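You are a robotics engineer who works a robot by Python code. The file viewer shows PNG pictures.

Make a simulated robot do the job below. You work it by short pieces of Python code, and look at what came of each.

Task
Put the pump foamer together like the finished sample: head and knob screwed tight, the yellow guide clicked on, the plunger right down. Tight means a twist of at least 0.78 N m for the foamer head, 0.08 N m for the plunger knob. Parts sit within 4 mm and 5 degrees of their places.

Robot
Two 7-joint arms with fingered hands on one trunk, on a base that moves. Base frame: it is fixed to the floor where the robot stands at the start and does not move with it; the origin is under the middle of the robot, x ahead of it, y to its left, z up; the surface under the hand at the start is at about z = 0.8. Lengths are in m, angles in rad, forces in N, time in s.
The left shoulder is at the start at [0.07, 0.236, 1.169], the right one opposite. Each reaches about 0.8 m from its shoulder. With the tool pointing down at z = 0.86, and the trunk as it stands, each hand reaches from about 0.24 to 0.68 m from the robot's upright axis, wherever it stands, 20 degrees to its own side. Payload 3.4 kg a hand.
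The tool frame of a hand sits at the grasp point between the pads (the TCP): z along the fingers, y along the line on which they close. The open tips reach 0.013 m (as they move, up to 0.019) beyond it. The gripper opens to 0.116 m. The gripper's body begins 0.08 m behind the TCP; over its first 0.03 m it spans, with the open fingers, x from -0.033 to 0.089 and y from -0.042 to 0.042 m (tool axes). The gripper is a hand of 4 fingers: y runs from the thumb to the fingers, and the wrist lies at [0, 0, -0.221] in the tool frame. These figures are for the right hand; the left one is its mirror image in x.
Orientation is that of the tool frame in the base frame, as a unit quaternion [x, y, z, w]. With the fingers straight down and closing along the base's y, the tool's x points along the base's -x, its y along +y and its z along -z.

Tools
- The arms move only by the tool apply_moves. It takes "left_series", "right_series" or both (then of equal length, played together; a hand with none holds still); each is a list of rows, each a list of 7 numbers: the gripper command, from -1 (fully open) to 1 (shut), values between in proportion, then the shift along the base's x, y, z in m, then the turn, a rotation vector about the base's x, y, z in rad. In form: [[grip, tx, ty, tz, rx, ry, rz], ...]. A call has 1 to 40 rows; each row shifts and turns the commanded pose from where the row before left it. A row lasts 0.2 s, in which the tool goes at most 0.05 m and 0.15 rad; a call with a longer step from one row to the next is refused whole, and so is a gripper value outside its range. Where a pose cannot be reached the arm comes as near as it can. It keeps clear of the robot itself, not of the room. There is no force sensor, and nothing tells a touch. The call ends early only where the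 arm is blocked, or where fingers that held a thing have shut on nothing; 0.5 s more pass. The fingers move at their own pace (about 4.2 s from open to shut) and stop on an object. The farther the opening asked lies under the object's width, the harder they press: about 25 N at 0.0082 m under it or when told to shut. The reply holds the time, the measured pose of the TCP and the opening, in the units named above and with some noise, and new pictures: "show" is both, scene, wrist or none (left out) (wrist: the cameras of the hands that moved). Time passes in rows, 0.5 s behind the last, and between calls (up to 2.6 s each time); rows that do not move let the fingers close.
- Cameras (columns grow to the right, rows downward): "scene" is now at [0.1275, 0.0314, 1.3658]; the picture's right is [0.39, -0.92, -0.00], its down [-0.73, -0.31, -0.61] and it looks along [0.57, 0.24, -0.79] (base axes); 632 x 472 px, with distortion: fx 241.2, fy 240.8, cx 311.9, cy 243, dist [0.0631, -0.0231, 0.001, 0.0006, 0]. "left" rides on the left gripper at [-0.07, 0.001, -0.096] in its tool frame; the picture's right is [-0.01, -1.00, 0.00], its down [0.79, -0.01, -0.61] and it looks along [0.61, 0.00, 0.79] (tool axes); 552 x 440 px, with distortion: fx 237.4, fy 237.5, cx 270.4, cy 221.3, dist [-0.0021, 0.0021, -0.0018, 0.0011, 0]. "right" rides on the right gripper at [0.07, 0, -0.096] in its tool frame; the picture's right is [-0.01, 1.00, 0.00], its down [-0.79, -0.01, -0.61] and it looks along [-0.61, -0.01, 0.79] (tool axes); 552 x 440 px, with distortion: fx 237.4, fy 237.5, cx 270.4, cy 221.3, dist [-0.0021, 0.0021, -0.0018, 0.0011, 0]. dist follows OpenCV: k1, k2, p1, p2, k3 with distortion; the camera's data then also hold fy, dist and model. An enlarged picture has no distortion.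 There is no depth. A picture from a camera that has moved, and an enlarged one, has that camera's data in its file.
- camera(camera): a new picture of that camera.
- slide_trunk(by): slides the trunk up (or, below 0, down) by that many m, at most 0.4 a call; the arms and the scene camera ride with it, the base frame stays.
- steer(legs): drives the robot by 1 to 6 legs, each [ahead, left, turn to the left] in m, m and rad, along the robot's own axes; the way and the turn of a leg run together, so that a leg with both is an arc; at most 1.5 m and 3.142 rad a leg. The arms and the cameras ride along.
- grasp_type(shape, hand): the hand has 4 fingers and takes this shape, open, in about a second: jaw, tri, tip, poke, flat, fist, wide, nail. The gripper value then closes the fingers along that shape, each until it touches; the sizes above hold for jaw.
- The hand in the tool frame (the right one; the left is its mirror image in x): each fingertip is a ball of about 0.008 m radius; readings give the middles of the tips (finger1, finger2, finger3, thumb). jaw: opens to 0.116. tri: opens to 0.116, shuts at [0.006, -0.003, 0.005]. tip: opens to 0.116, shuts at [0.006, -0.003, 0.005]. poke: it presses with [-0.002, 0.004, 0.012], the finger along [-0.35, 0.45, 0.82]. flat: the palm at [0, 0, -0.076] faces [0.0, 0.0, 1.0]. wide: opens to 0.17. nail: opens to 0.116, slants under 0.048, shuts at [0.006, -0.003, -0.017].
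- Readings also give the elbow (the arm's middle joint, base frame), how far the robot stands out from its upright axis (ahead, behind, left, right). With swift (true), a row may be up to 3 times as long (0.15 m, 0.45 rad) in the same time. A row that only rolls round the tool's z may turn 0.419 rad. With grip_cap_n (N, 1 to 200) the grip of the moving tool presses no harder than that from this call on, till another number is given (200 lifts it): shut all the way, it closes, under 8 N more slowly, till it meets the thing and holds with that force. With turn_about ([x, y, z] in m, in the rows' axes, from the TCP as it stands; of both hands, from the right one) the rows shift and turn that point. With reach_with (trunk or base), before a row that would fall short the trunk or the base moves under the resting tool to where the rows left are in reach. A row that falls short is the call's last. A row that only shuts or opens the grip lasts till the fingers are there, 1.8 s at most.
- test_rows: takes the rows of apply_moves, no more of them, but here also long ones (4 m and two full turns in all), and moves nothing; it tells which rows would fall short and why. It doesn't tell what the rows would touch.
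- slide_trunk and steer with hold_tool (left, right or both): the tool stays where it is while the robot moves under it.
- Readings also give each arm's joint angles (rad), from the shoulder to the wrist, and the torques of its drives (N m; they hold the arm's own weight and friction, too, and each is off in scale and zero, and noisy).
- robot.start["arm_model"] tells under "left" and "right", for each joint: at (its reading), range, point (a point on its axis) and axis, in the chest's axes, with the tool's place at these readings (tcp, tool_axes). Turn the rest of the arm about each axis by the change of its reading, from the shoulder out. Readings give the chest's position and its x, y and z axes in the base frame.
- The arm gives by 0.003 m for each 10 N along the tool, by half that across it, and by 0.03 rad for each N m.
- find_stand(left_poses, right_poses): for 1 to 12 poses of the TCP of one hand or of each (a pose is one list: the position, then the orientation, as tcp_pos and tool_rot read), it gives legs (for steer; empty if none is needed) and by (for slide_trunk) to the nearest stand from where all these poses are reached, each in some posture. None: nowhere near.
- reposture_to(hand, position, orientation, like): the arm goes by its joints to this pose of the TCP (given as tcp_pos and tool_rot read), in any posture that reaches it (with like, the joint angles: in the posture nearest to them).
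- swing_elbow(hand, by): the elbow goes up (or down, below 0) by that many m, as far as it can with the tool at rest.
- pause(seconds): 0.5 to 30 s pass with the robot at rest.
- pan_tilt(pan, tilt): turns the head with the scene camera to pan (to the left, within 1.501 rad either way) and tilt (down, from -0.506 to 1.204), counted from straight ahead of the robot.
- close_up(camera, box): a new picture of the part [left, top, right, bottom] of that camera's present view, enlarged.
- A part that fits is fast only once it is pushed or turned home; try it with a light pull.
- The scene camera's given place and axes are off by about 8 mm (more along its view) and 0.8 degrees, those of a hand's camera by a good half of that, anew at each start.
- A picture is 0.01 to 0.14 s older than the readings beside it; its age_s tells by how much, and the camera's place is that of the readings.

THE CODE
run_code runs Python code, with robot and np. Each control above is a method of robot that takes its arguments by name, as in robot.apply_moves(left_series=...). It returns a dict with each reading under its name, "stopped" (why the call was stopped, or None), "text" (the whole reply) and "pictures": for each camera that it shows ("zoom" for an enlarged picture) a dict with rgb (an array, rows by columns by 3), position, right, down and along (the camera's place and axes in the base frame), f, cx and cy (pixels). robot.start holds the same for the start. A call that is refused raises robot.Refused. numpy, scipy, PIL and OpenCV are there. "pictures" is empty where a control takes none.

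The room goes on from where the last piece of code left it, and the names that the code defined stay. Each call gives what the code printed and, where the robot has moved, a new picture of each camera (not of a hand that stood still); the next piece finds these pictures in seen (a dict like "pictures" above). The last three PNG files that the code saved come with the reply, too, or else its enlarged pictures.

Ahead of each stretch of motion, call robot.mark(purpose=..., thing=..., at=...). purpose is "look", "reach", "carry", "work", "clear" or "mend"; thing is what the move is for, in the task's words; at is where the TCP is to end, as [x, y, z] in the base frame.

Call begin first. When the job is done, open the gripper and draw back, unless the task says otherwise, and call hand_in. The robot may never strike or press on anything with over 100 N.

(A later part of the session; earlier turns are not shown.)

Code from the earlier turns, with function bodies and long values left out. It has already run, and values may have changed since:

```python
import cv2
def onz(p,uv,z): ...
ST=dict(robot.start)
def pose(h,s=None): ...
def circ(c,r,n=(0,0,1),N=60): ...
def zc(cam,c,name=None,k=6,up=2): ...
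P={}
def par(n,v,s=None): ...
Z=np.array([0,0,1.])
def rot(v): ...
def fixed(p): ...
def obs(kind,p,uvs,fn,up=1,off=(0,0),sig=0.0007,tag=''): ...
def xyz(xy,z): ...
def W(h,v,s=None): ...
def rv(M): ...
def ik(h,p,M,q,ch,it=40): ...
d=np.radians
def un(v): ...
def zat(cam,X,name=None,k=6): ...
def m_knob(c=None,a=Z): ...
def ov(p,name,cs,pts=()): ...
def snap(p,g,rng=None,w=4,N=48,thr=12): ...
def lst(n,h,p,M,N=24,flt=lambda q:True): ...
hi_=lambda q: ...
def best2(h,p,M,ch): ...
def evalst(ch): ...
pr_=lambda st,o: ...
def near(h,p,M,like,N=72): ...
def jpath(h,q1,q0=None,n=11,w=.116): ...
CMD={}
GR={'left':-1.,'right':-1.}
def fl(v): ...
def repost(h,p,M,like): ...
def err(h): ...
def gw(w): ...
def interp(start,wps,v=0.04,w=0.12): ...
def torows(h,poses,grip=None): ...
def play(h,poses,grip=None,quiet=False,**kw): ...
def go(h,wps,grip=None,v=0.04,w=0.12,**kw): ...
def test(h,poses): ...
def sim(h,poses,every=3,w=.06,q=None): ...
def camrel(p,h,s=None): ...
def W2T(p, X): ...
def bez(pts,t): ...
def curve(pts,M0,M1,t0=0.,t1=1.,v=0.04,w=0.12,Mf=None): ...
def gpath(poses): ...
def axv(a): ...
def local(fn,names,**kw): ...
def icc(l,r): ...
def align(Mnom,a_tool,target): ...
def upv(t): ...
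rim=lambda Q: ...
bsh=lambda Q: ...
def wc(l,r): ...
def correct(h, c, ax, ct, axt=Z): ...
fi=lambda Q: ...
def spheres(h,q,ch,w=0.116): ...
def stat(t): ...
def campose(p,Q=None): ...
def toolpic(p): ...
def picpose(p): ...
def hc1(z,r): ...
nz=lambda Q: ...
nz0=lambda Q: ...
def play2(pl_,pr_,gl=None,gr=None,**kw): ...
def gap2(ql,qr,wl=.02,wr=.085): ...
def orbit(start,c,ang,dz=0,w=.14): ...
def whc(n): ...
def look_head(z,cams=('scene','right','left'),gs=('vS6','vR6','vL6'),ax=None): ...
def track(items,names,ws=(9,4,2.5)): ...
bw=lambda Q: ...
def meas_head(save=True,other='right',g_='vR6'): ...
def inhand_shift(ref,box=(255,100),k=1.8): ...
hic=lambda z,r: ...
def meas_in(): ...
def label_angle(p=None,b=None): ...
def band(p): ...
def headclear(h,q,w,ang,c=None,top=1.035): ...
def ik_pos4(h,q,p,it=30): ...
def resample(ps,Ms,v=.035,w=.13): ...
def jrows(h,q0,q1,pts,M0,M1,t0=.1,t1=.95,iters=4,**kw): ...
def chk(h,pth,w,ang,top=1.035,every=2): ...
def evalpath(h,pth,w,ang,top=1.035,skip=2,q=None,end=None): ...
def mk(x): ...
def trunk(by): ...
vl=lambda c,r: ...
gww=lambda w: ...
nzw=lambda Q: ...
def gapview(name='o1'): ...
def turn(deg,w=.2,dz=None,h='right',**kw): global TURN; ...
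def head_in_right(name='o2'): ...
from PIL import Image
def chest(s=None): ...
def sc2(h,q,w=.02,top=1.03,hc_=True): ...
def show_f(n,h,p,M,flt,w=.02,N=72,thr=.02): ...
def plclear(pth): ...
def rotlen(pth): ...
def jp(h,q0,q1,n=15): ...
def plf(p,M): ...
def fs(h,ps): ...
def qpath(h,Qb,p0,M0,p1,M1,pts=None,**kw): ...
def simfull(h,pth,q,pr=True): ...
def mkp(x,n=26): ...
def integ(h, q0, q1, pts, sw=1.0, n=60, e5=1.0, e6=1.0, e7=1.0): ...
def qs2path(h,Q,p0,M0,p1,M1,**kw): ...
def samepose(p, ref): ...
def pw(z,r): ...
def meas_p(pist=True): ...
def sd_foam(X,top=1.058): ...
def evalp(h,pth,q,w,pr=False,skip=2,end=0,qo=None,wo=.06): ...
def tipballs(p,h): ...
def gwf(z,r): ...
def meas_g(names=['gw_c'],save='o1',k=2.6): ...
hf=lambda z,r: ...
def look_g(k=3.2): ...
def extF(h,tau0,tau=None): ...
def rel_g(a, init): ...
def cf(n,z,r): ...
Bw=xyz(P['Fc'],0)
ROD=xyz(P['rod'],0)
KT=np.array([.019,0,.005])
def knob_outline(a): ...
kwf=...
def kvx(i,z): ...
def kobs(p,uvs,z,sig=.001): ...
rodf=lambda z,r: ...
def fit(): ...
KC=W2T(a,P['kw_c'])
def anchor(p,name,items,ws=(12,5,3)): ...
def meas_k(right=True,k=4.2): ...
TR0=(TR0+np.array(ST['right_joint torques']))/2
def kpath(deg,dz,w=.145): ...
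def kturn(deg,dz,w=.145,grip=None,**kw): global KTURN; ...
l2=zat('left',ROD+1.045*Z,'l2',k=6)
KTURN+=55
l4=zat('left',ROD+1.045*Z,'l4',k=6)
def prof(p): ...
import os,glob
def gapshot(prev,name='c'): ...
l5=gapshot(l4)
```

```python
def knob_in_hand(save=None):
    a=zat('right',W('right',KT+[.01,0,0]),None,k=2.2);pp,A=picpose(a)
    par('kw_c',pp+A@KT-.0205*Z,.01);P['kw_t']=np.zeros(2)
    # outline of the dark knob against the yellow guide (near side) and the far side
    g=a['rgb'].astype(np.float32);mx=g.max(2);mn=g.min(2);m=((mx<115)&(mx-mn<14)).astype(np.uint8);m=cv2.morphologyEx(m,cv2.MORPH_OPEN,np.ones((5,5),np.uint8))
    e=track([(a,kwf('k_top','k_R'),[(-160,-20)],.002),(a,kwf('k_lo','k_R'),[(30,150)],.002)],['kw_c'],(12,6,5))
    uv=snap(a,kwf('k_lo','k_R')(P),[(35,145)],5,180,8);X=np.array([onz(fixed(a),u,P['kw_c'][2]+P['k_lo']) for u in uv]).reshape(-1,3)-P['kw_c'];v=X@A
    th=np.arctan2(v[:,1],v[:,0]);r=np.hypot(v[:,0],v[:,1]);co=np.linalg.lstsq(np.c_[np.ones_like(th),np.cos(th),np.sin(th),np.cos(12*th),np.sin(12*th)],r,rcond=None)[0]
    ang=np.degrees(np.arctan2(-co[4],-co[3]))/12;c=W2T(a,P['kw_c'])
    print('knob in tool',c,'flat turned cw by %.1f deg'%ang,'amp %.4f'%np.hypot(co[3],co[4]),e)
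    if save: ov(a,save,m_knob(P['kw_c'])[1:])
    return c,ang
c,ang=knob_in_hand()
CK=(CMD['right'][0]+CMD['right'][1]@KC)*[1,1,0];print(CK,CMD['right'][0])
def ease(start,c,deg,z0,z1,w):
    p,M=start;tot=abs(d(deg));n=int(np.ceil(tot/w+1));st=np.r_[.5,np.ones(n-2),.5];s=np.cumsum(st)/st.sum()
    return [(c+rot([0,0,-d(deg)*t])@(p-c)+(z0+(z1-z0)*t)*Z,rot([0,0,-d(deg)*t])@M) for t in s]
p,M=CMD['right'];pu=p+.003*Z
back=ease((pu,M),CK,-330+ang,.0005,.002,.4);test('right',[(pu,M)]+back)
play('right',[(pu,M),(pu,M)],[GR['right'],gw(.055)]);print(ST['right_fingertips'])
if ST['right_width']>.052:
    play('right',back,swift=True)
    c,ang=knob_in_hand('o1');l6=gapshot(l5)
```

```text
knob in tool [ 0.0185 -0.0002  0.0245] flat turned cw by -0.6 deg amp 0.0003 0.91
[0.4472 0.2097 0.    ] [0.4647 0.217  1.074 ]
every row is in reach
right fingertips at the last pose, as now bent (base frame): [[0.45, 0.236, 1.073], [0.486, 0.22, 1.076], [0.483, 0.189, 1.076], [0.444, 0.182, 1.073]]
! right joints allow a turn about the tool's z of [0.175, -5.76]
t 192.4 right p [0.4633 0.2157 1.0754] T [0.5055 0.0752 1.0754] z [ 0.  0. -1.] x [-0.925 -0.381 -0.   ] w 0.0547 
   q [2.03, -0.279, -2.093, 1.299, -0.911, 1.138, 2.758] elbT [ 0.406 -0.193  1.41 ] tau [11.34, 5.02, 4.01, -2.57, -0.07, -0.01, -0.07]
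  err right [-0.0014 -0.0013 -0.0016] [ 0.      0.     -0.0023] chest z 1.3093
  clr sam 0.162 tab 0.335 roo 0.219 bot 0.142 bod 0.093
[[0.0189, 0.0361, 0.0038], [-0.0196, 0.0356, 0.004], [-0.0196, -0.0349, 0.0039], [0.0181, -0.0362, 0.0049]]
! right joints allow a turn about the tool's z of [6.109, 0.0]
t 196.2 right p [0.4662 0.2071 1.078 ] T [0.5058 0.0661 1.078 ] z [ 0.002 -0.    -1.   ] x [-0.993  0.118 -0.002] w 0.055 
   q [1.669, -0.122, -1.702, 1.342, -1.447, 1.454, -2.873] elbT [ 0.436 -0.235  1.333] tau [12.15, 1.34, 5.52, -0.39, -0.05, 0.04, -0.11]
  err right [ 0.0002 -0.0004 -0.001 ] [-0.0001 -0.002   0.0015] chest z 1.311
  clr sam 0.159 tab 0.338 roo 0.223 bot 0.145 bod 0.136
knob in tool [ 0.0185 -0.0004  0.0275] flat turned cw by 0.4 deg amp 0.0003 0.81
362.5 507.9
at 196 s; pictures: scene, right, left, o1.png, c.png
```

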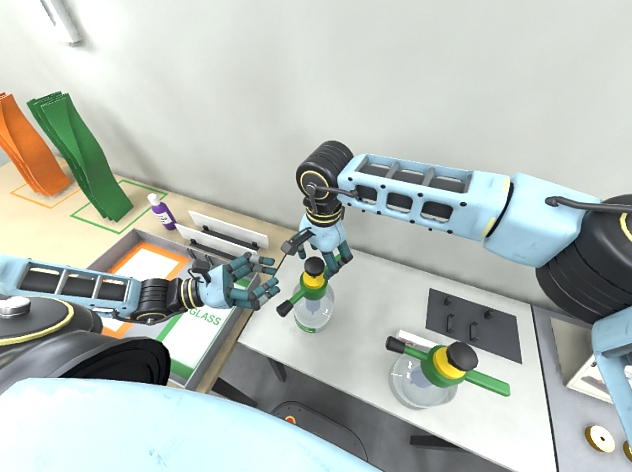

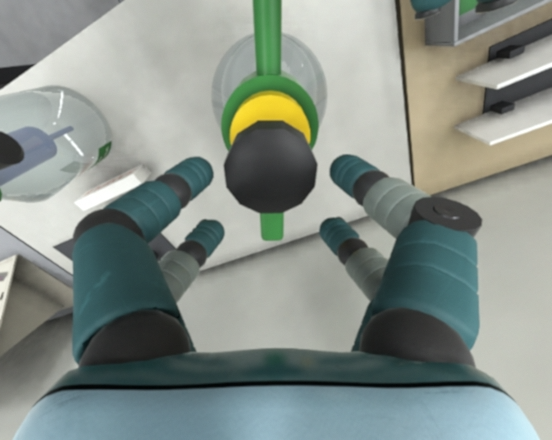

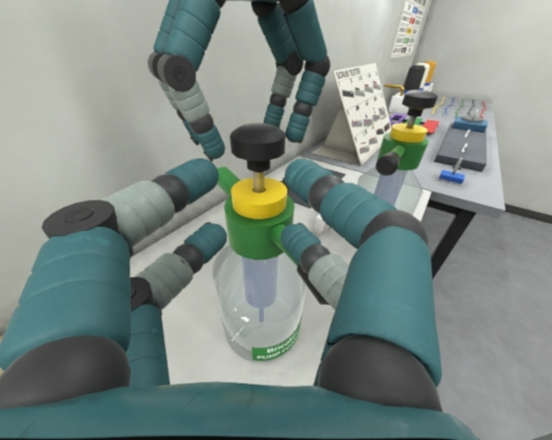

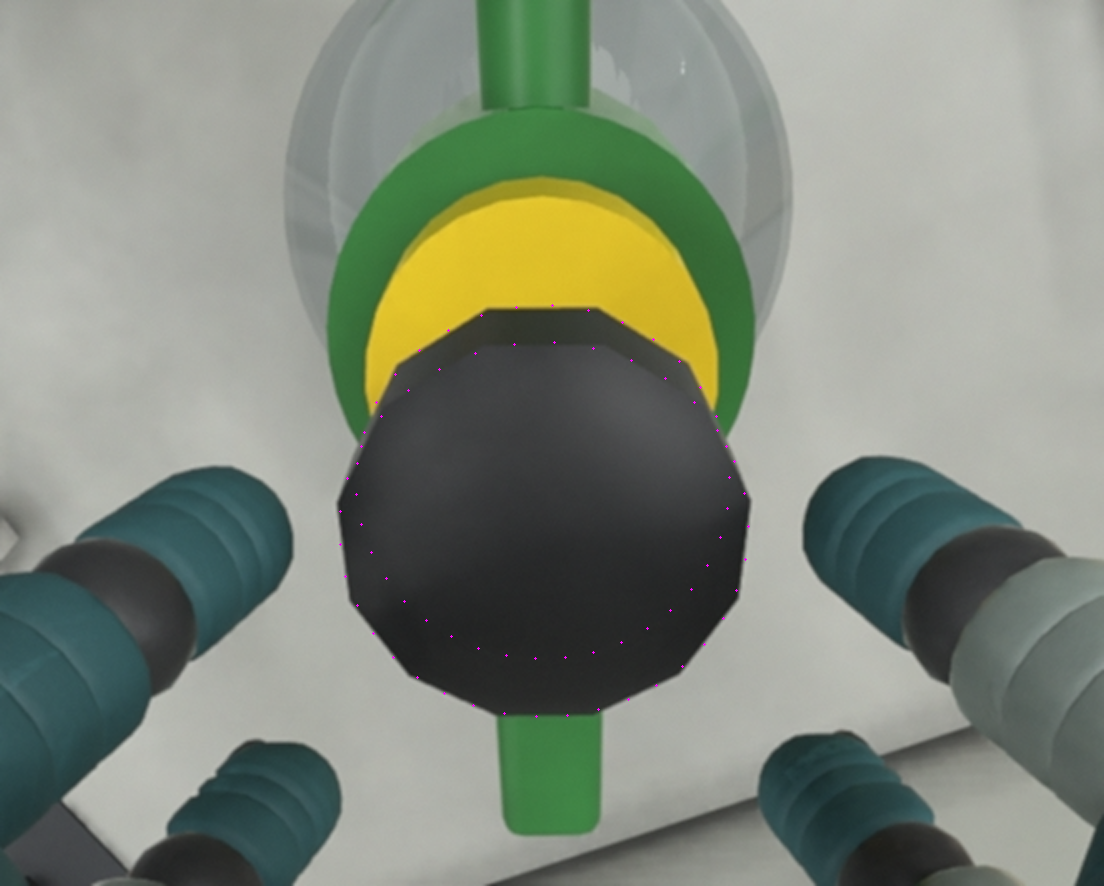

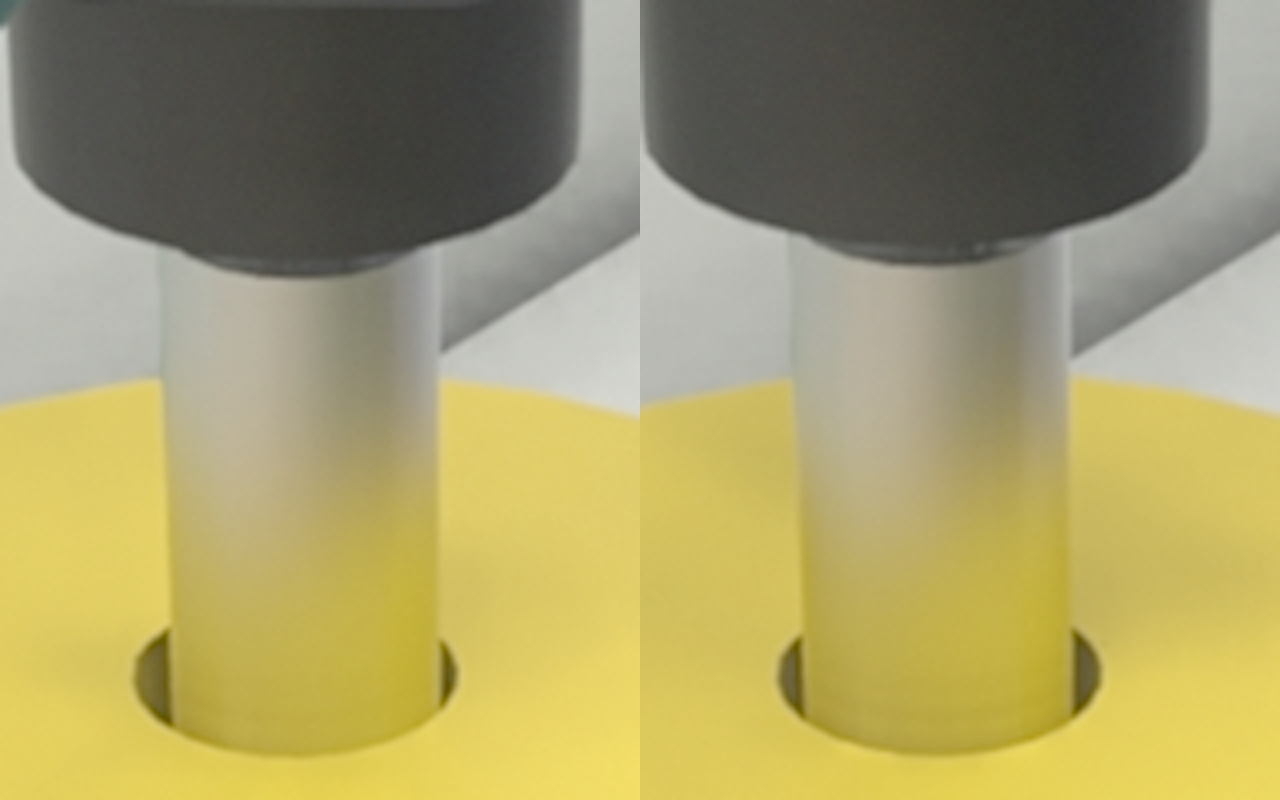

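```python
def stroke(deg=336,pre=.0025,dz=.001,w=.27):
    global KTURN
    p,M=CMD['right'];play('right',[(p,M),(p-pre*.6*Z,M)],gw(.034),quiet=True)
    play('right',ease((p,M),CK,deg,-pre,-pre-dz,w),quiet=True,swift=True);KTURN+=deg;a_,A=pose('right')
    print('turn',KTURN,'q',ST['right_joint angles'],'tau',ST['right_joint torques'],'lag',np.round(rv(A@CMD['right'][1].T),4),'dp',np.round(a_-CMD['right'][0],4),'F',extF('right',TR0),ST['right_fingertips'])
stroke()
c,ang=knob_in_hand('o1');l7=gapshot(l6)
```

```text
! right joints allow a turn about the tool's z of [6.109, 0.0]
! right joints allow a turn about the tool's z of [0.175, -5.934]
turn 660 q [2.021, -0.271, -2.084, 1.302, -0.927, 1.145, 2.857] tau [11.7, 4.79, 3.5, -1.97, -0.11, -0.04, -0.04] lag [ 0.0003 -0.002  -0.0062] dp [-0.0007 -0.0001  0.0006] F [ 1.6421 -0.4241 -0.6322] [[0.0191, 0.0281, 0.0062], [-0.0193, 0.0158, 0.0031], [-0.019, -0.016, 0.0023], [0.0172, -0.027, 0.0051]]
knob in tool [ 0.018  -0.0001  0.0264] flat turned cw by -2.0 deg amp 0.0003 0.7
362.5 507.9
at 203 s; pictures: scene, right, left, o1.png, c.png
```

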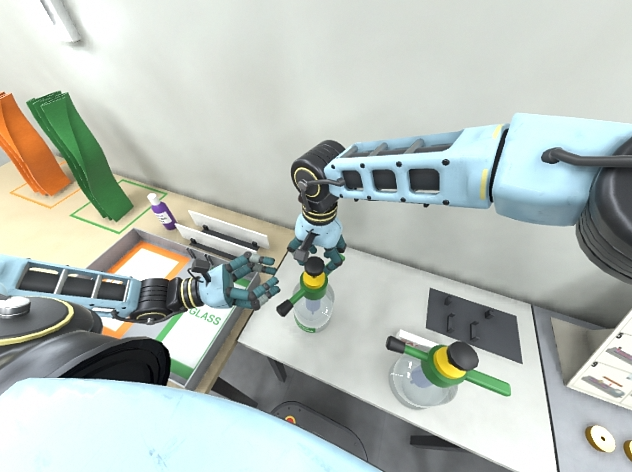

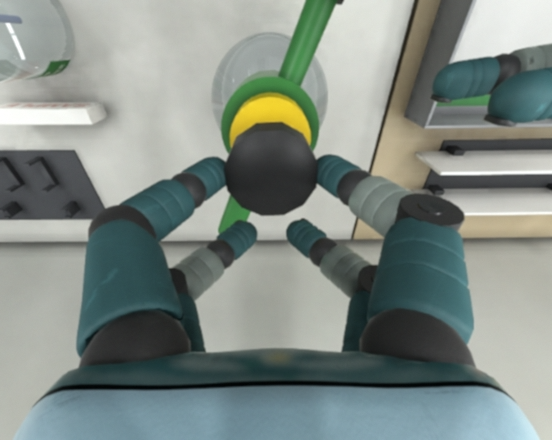

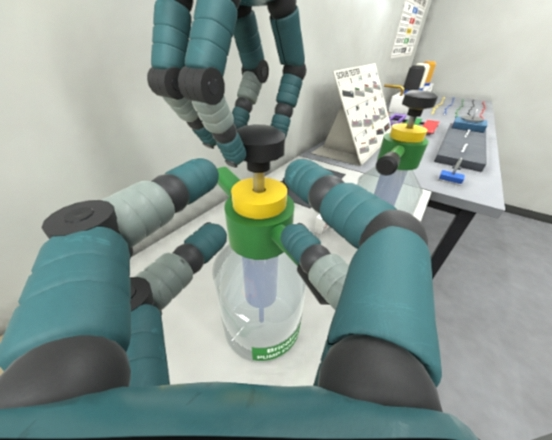

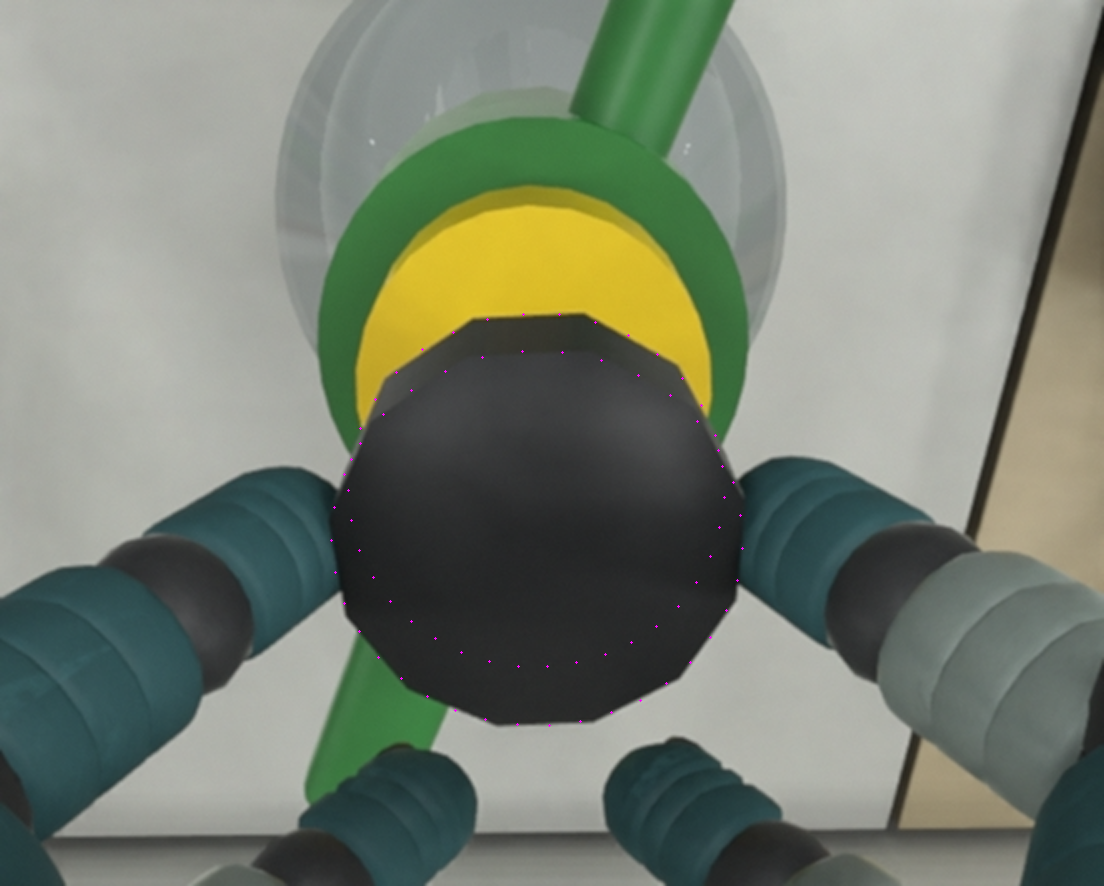

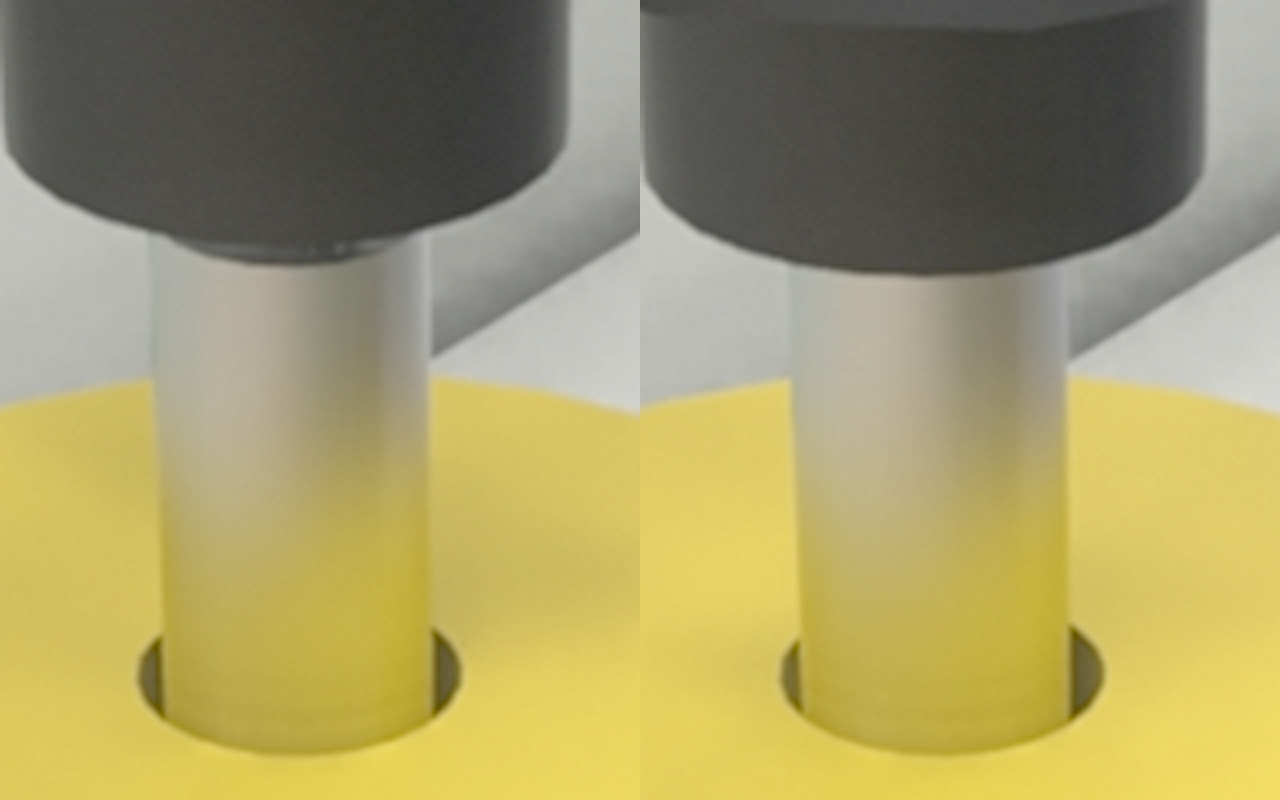

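```python
def gap_now(save=True):
    l=zat('left',ROD+1.045*Z,None,k=5)
    e=[anchor(l,'vLa',[(cf('F','gt',.0249),[(-180,60),(120,180)],.0005),(cf('F','gb',.0249),[(-160,-20)],.0005)])]
    a=zat('right',W('right',KT+[.01,0,0]),None,k=2.2)
    e+=[anchor(a,'vRa',[(cf('F','gb',.0249),[(40,140)],.001),(cf('F',None,.0329),[(-10,190)],.001)])]
    par('kw_c',Bw+1.05*Z,.01);P['kw_t']=np.zeros(2)
    e+=[track([(l,kwf(None,'k_rh'),[(-170,0)],.0004),(a,kwf('k_top','k_R'),[(-160,-20)],.003),(a,kwf('k_lo','k_R'),[(30,150)],.003)],['kw_c'],(12,5,4))]
    print(e,'hub bottom - shoulder',P['kw_c']-P['Fc']-P['Fsh']*Z)
    if save: ov(l,'o2',m_knob(P['kw_c'])+[circ(cf('F','gt',0)(P)[0],.025,Z,40)])
    return P['kw_c'][2]-P['Fc'][2]-P['Fsh']
gap_now();gap_now()
# clearance if the left held the rod while the right goes round
pl0,Ml=CMD['left'];ql=np.array(ST['left_joint angles']);ql2,_=ik('left',Bw+1.066*Z-.005*Ml[:,2],Ml,ql,chest())
p,M=CMD['right']
for lift in(.06,.085):
    q=np.array(ST['right_joint angles']);o=[]
    for pp,MM in ease((p+lift*Z,M),CK,-330,0,0,.4): q,e=ik('right',pp,MM,q,chest());o.append(gap2(ql2,q,.01,.055))
    print(lift,np.round(o,3),np.round(q,2))
```

```text
[1.26, 0.59, 0.84] hub bottom - shoulder [0.0003 0.0003 0.0025]
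[1.16, 0.58, 0.77] hub bottom - shoulder [0.0003 0.0003 0.0024]
0.06 [0.035 0.028 0.028 0.029 0.032 0.027 0.029 0.029 0.03  0.027 0.032 0.034 0.034 0.033 0.033 0.033] [ 1.72 -0.11 -1.58  1.33 -1.42  1.58 -2.78]
0.085 [0.051 0.047 0.04  0.031 0.034 0.048 0.039 0.031 0.035 0.047 0.049 0.056 0.057 0.056 0.056 0.056] [ 1.74 -0.11 -1.52  1.31 -1.41  1.64 -2.78]
at 203 s; pictures: o2.png
```

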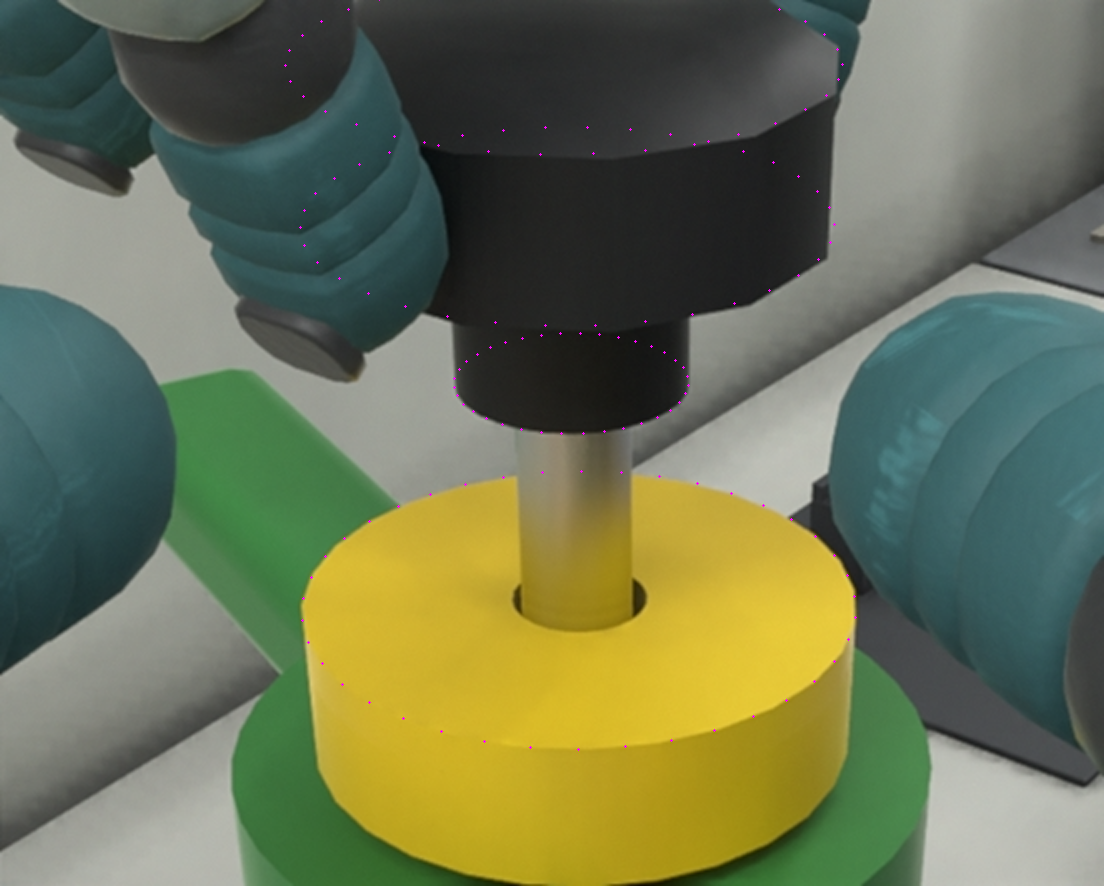

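```python
l=zat('left',ROD+1.045*Z,None,k=4);anchor(l,'vLa',[(cf('F','gt',.0249),[(-180,60),(120,180)],.0005),(cf('F','gb',.0249),[(-160,-20)],.0005),(cf('F',None,.0329),[(-190,-110),(-10,20)],.0005)])
pp,A=picpose(l);dlL=Bw+1.066*Z-(pp+A@[0,0,.0045]);dlL2=Bw+1.066*Z-W('left',[0,0,.0045])-P['left_b'];print(dlL,dlL2,A[:,0])
dlL=(dlL+dlL2)/2
p,M=CMD['right'];pl0,Ml=CMD['left']
zs=[.002,.007,.016,.028,.042,.056,.068,.076,.08,.08,.08,.08];ss=[0,0,0,0,.04,.15,.32,.52,.72,.87,.96,1]
pr_=[(p+z*Z,M) for z in zs];pl_=[(pl0+s_*dlL,Ml) for s_ in ss]
ex=ease((p+.08*Z,M),CK,-330,0,0,.4)
t_=robot.test_rows(left_series=torows('left',pl_+[pl_[-1]]*len(ex)),right_series=torows('right',pr_+ex,[GR['right']]*12+[gw(.055)]))['text'];print(t_)
if t_.startswith('every'):
    robot.mark(purpose='reach',thing='plunger',at=fl(pl0+dlL))
    play2(pl_,pr_)
    l=zat('left',W('left',[-.02,0,0]),'l',k=1.6);b=zat('scene',Bw+1.08*Z,'b',k=5)
```

```text
[ 0.0703 -0.0537 -0.0024] [ 0.0724 -0.0544 -0.002 ] [-0.0006 -0.0018 -1.    ]
every row is in reach
left fingertips at the last pose, as now bent (base frame): [[0.462, 0.226, 1.084], [0.462, 0.227, 1.046], [0.434, 0.191, 1.046], [0.434, 0.19, 1.084]]
right fingertips at the last pose, as now bent (base frame): [[0.453, 0.236, 1.15], [0.487, 0.216, 1.152], [0.48, 0.185, 1.153], [0.442, 0.182, 1.15]]
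! left joints allow a turn about the tool's z of [1.222, -4.712]
! right joints allow a turn about the tool's z of [0.175, -5.934]
t 206.2 left p [0.445  0.2123 1.0647] T [0.487  0.0771 1.0647] z [ 0.793 -0.609 -0.001] x [-0.002 -0.001 -1.   ] w 0.0301 
   q [0.838, 1.426, -1.782, 2.211, -2.11, -0.637, -1.749] elbT [0.226 0.447 1.258] tau [3.79, 4.97, 3.91, 3.34, 0.01, -0.82, -0.04]
t 206.2 right p [0.4659 0.2157 1.1561] T [0.508  0.0745 1.1561] z [ 0.004  0.001 -1.   ] x [-0.956 -0.295 -0.004] w 0.0347 
   q [2.142, -0.227, -1.974, 1.269, -0.857, 1.3, 2.82] elbT [ 0.391 -0.204  1.438] tau [11.47, 5.19, 3.96, -2.85, -0.08, 0.04, -0.06]
  err left [ 0.0007  0.0002 -0.0011] [-0.0009  0.0018 -0.0007] chest z 1.3087
  clr sam 0.167 tab 0.198 roo 0.153 bot 0.056 bod 0.153
  err right [0.0006 0.0004 0.0006] [ 0.0006 -0.004  -0.0003] chest z 1.3087
  clr sam 0.210 tab 0.414 roo 0.218 bot 0.221 bod 0.086
at 206 s; pictures: scene, right, left, l.png, b.png
```

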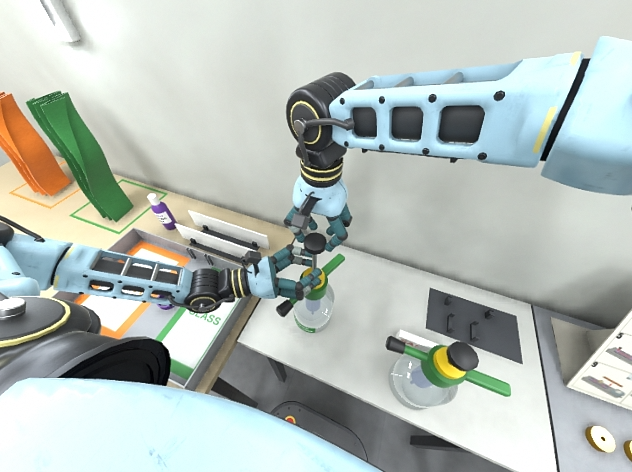

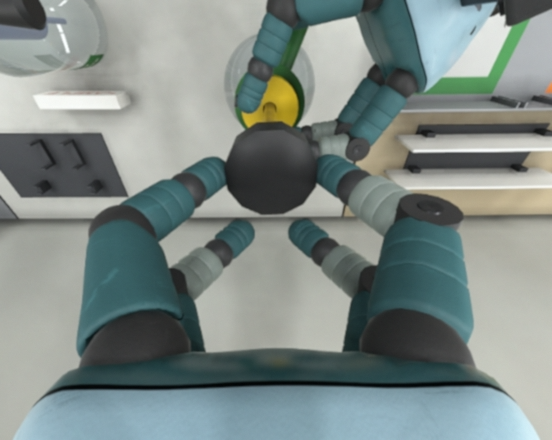

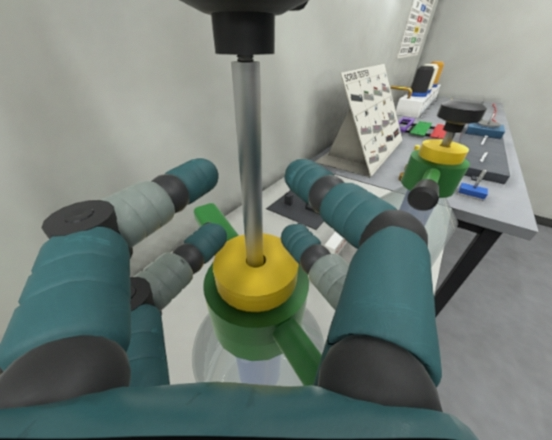

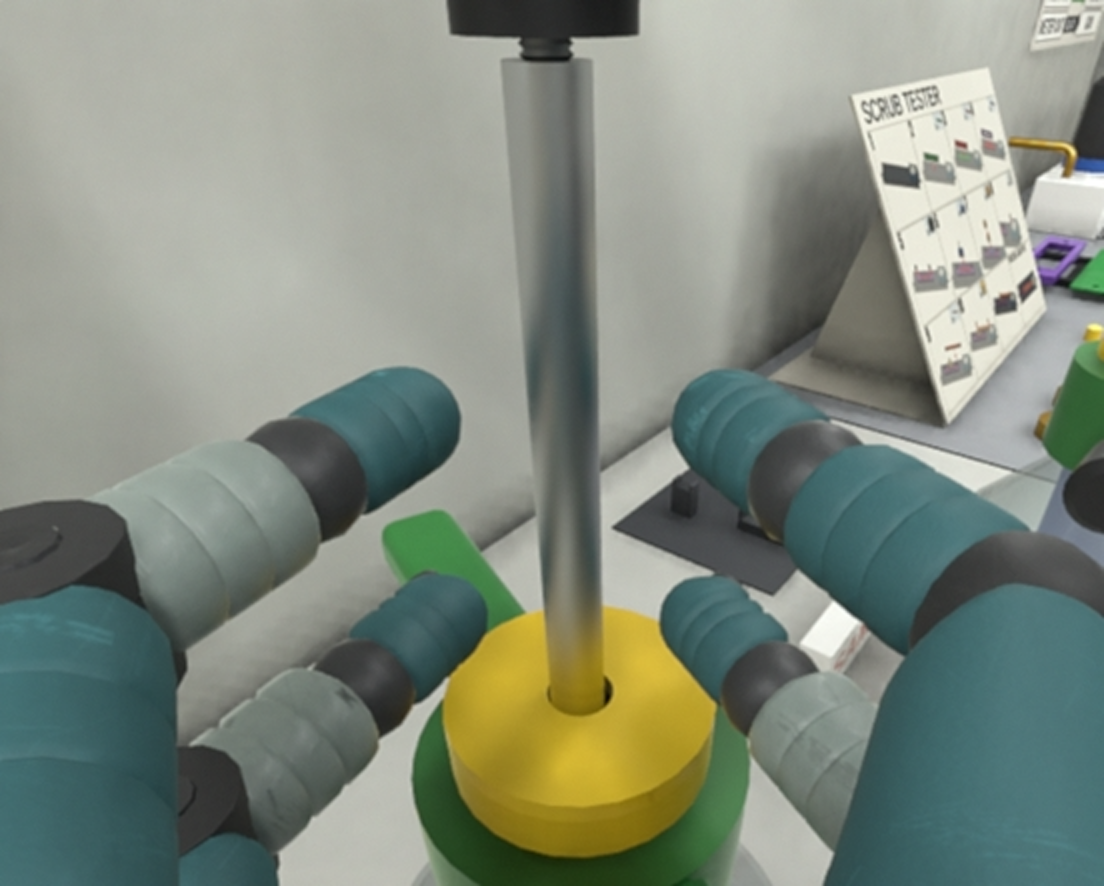

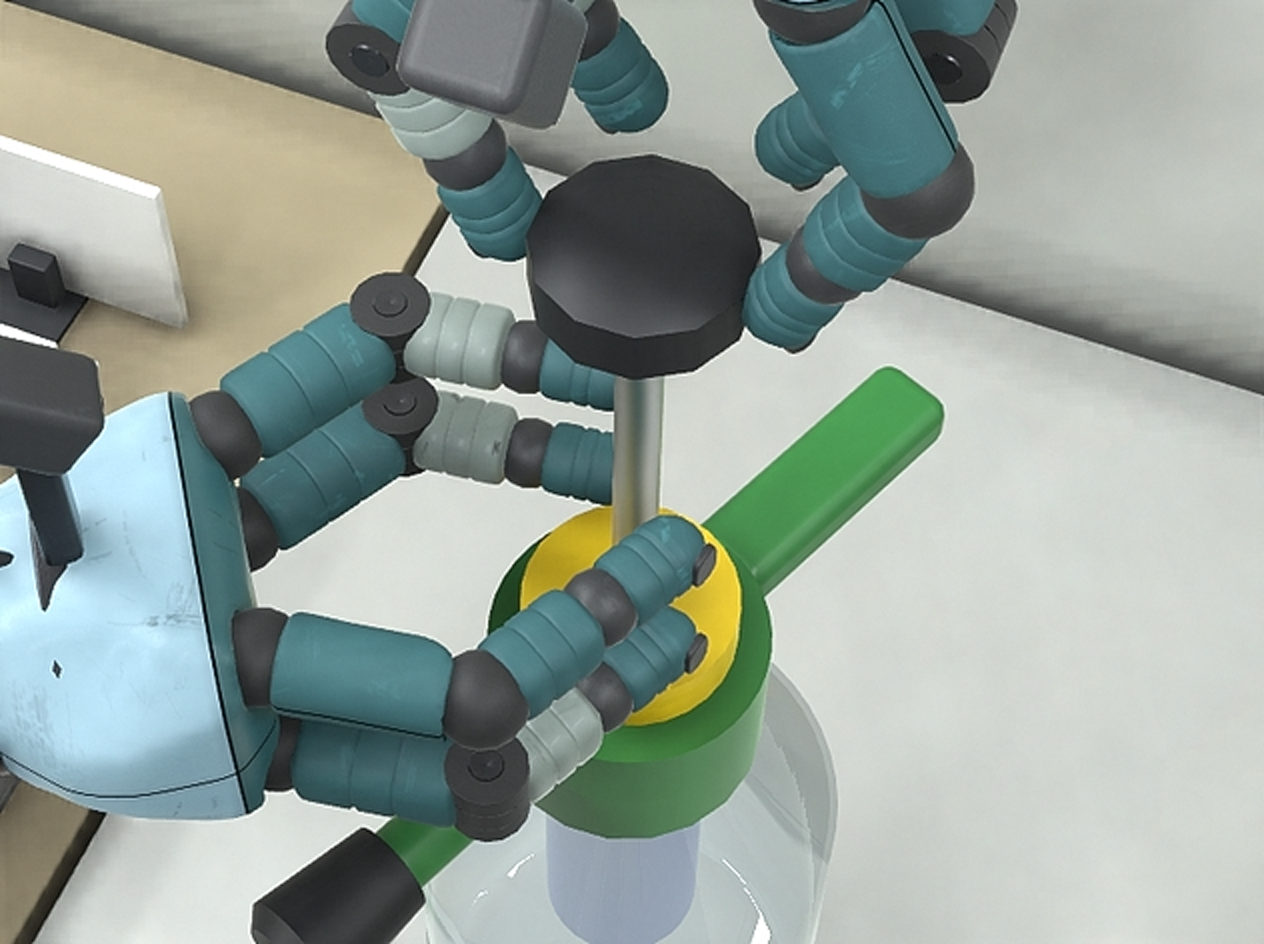

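```python
anchor(l,'vLa',[(cf('F','gt',.0249),[(-175,-5)],.0005),(cf('F','gb',.0249),[(-160,-20)],.0005),(cf('F',None,.0329),[(-200,-160),(-20,20)],.0005)])
anchor(b,'vSa',[(cf('F','gt',.0249),[(-30,30),(110,190)],.0005),(cf('F',None,.0329),[(-100,10),(150,190)],.0005)])
par('rw',Bw[:2],.01);par('rwt',[0,0],.02)
rw=lambda Q:(xyz(Q['rw'],1.066),upv(Q['rwt']),.005)
def fit():
    obs('cyl',l,[(502,70),(593,70),(522,330),(597,330),(541,580),(602,580)],rw,2,sig=.001);obs('cyl',b,[(614,390),(664,390),(611,500),(659,500)],rw,2,sig=.0005)
ob=local(fit,['rw','rwt'])
for z in(1.046,1.084):print(W2T(l,xyz(P['rw']+P['rwt']*(z-1.066),z)))
print('by reading',pose('left')[1].T@(xyz(P['rw'],1.065)-pose('left')[0]-P['left_b']),ST['left_fingertips'])
pp,A=picpose(l);o=campose(b)[0]
ov(b,'o2',[circ(pp+A@t,.008,un(pp+A@t-o),30) for t in np.array([[sx*.019,sy*.023,.005] for sx in(-1,1) for sy in(-1,1)])]+[circ(P['Fc'],.033,Z,40)]);ov(l,'o1',tipballs(l,'left')+[circ(cf('F','gt',0)(P)[0],.025,Z,40)])
g0=zc('left',(246,50),'g',k=6)
```

```text
rw [0.4484 0.2094] +- [0.0002 0.0001]
rwt [0.0078 0.0013] +- [0.0057 0.0037]
rms 0.46727719247271654 bad: []
[0.0185 0.0001 0.0035]
[-0.0195  0.0002  0.0036]
by reading [0.0003 0.0007 0.0065] [[-0.0193, 0.0236, 0.0047], [0.019, 0.0232, 0.004], [0.019, -0.0234, 0.0038], [-0.0188, -0.0229, 0.0047]]
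at 206 s; pictures: o2.png, o1.png, g.png
```

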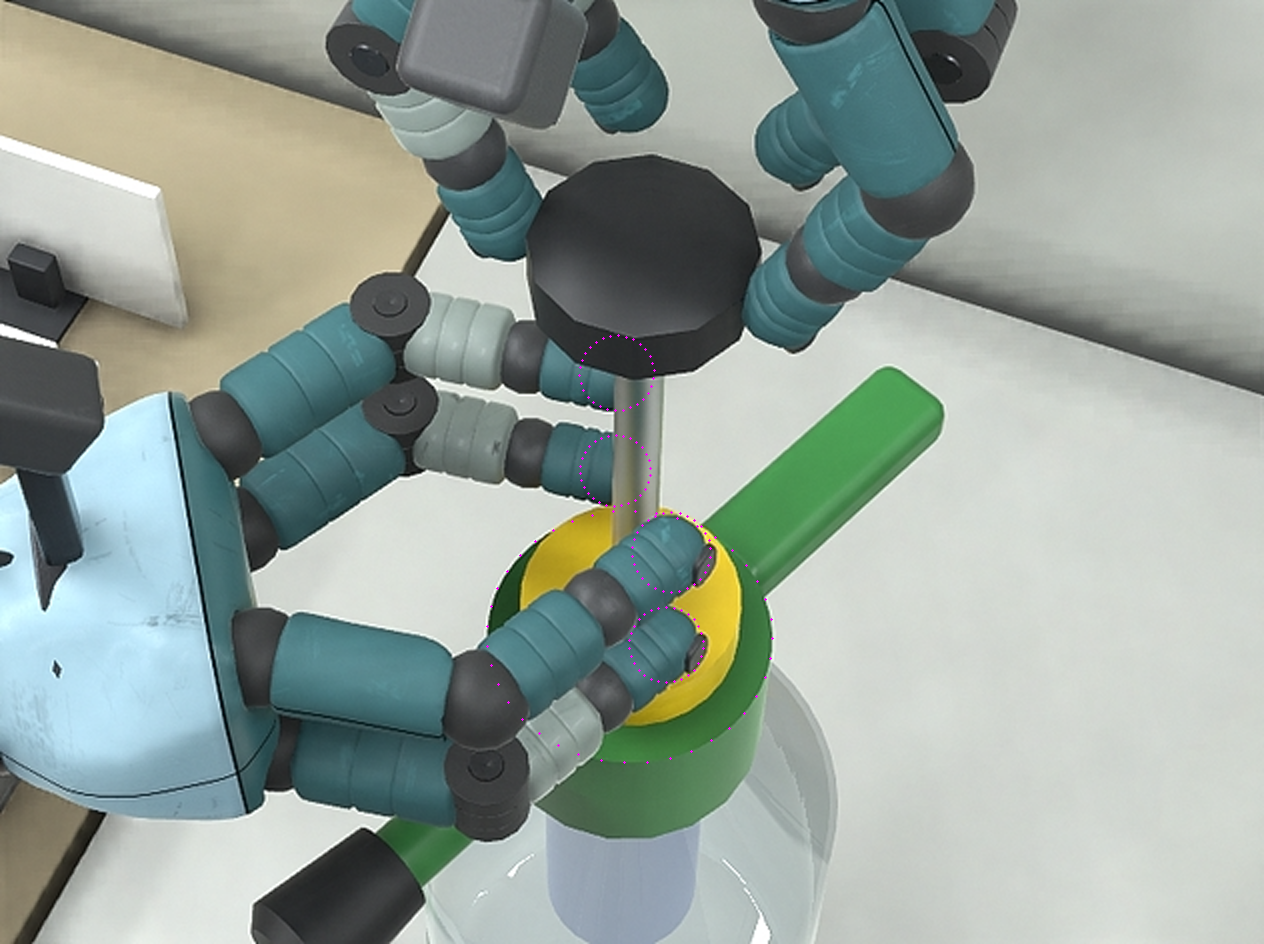

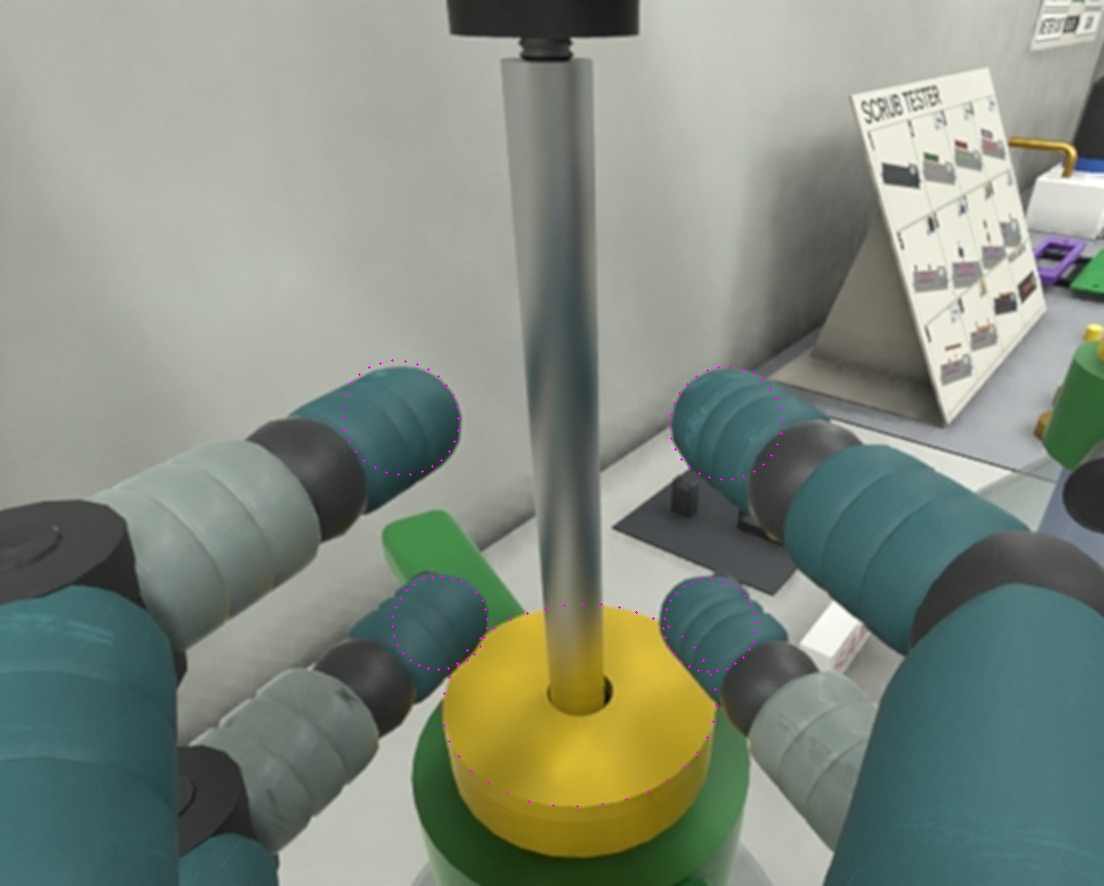

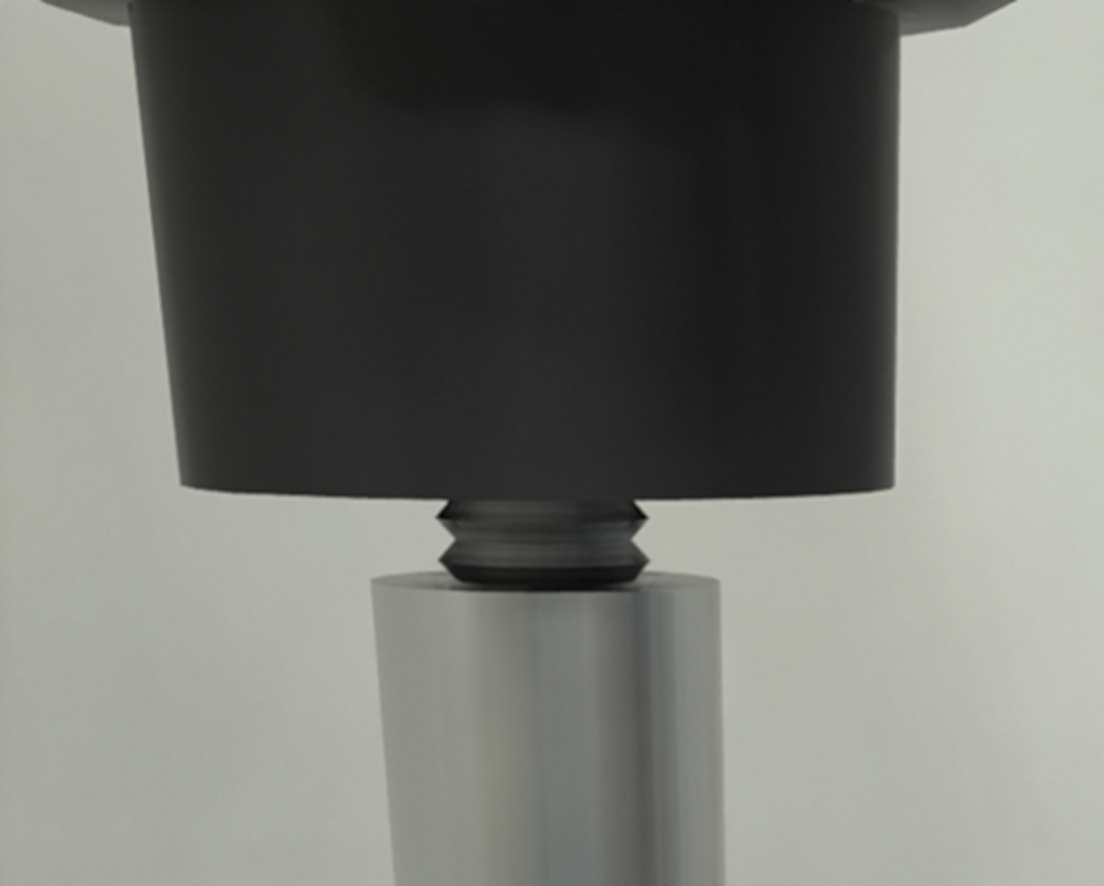

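```python
play('left',[CMD['left']],1.,quiet=True,grip_cap_n=7.5)
play('left',[CMD['left']],1.,grip_cap_n=12);print(ST['left_fingertips'],ST['right_joint torques'],extF('right',TR0))
l=zc('left',(252,195),'l',k=2.6);b=zat('scene',Bw+1.08*Z,'b',k=6)
```

```text
! left joints allow a turn about the tool's z of [1.222, -4.712]
! left joints allow a turn about the tool's z of [1.222, -4.712]
t 209.0 left p [0.4452 0.212  1.0646] T [0.4871 0.0768 1.0646] z [ 0.793 -0.609  0.   ] x [-0.    -0.001 -1.   ] w 0.0056 
   q [0.838, 1.424, -1.782, 2.211, -2.11, -0.637, -1.751] elbT [0.226 0.447 1.258] tau [3.8, 4.36, 3.89, 2.76, 0.01, -1.0, 0.0]
  err left [ 0.0009 -0.0001 -0.0012] [-0.0013  0.0005 -0.0002] chest z 1.3087
  clr sam 0.176 tab 0.198 roo 0.153 bot 0.055 bod 0.153
[[-0.0191, 0.0112, 0.0052], [0.0186, 0.0107, 0.0042], [0.0189, -0.0101, 0.0039], [-0.0188, -0.0104, 0.0041]] [11.81, 5.62, 3.8, -3.24, -0.09, 0.26, -0.1] [ 1.6363 -1.6592  2.4788]
at 209 s; pictures: scene, left, l.png, b.png
```

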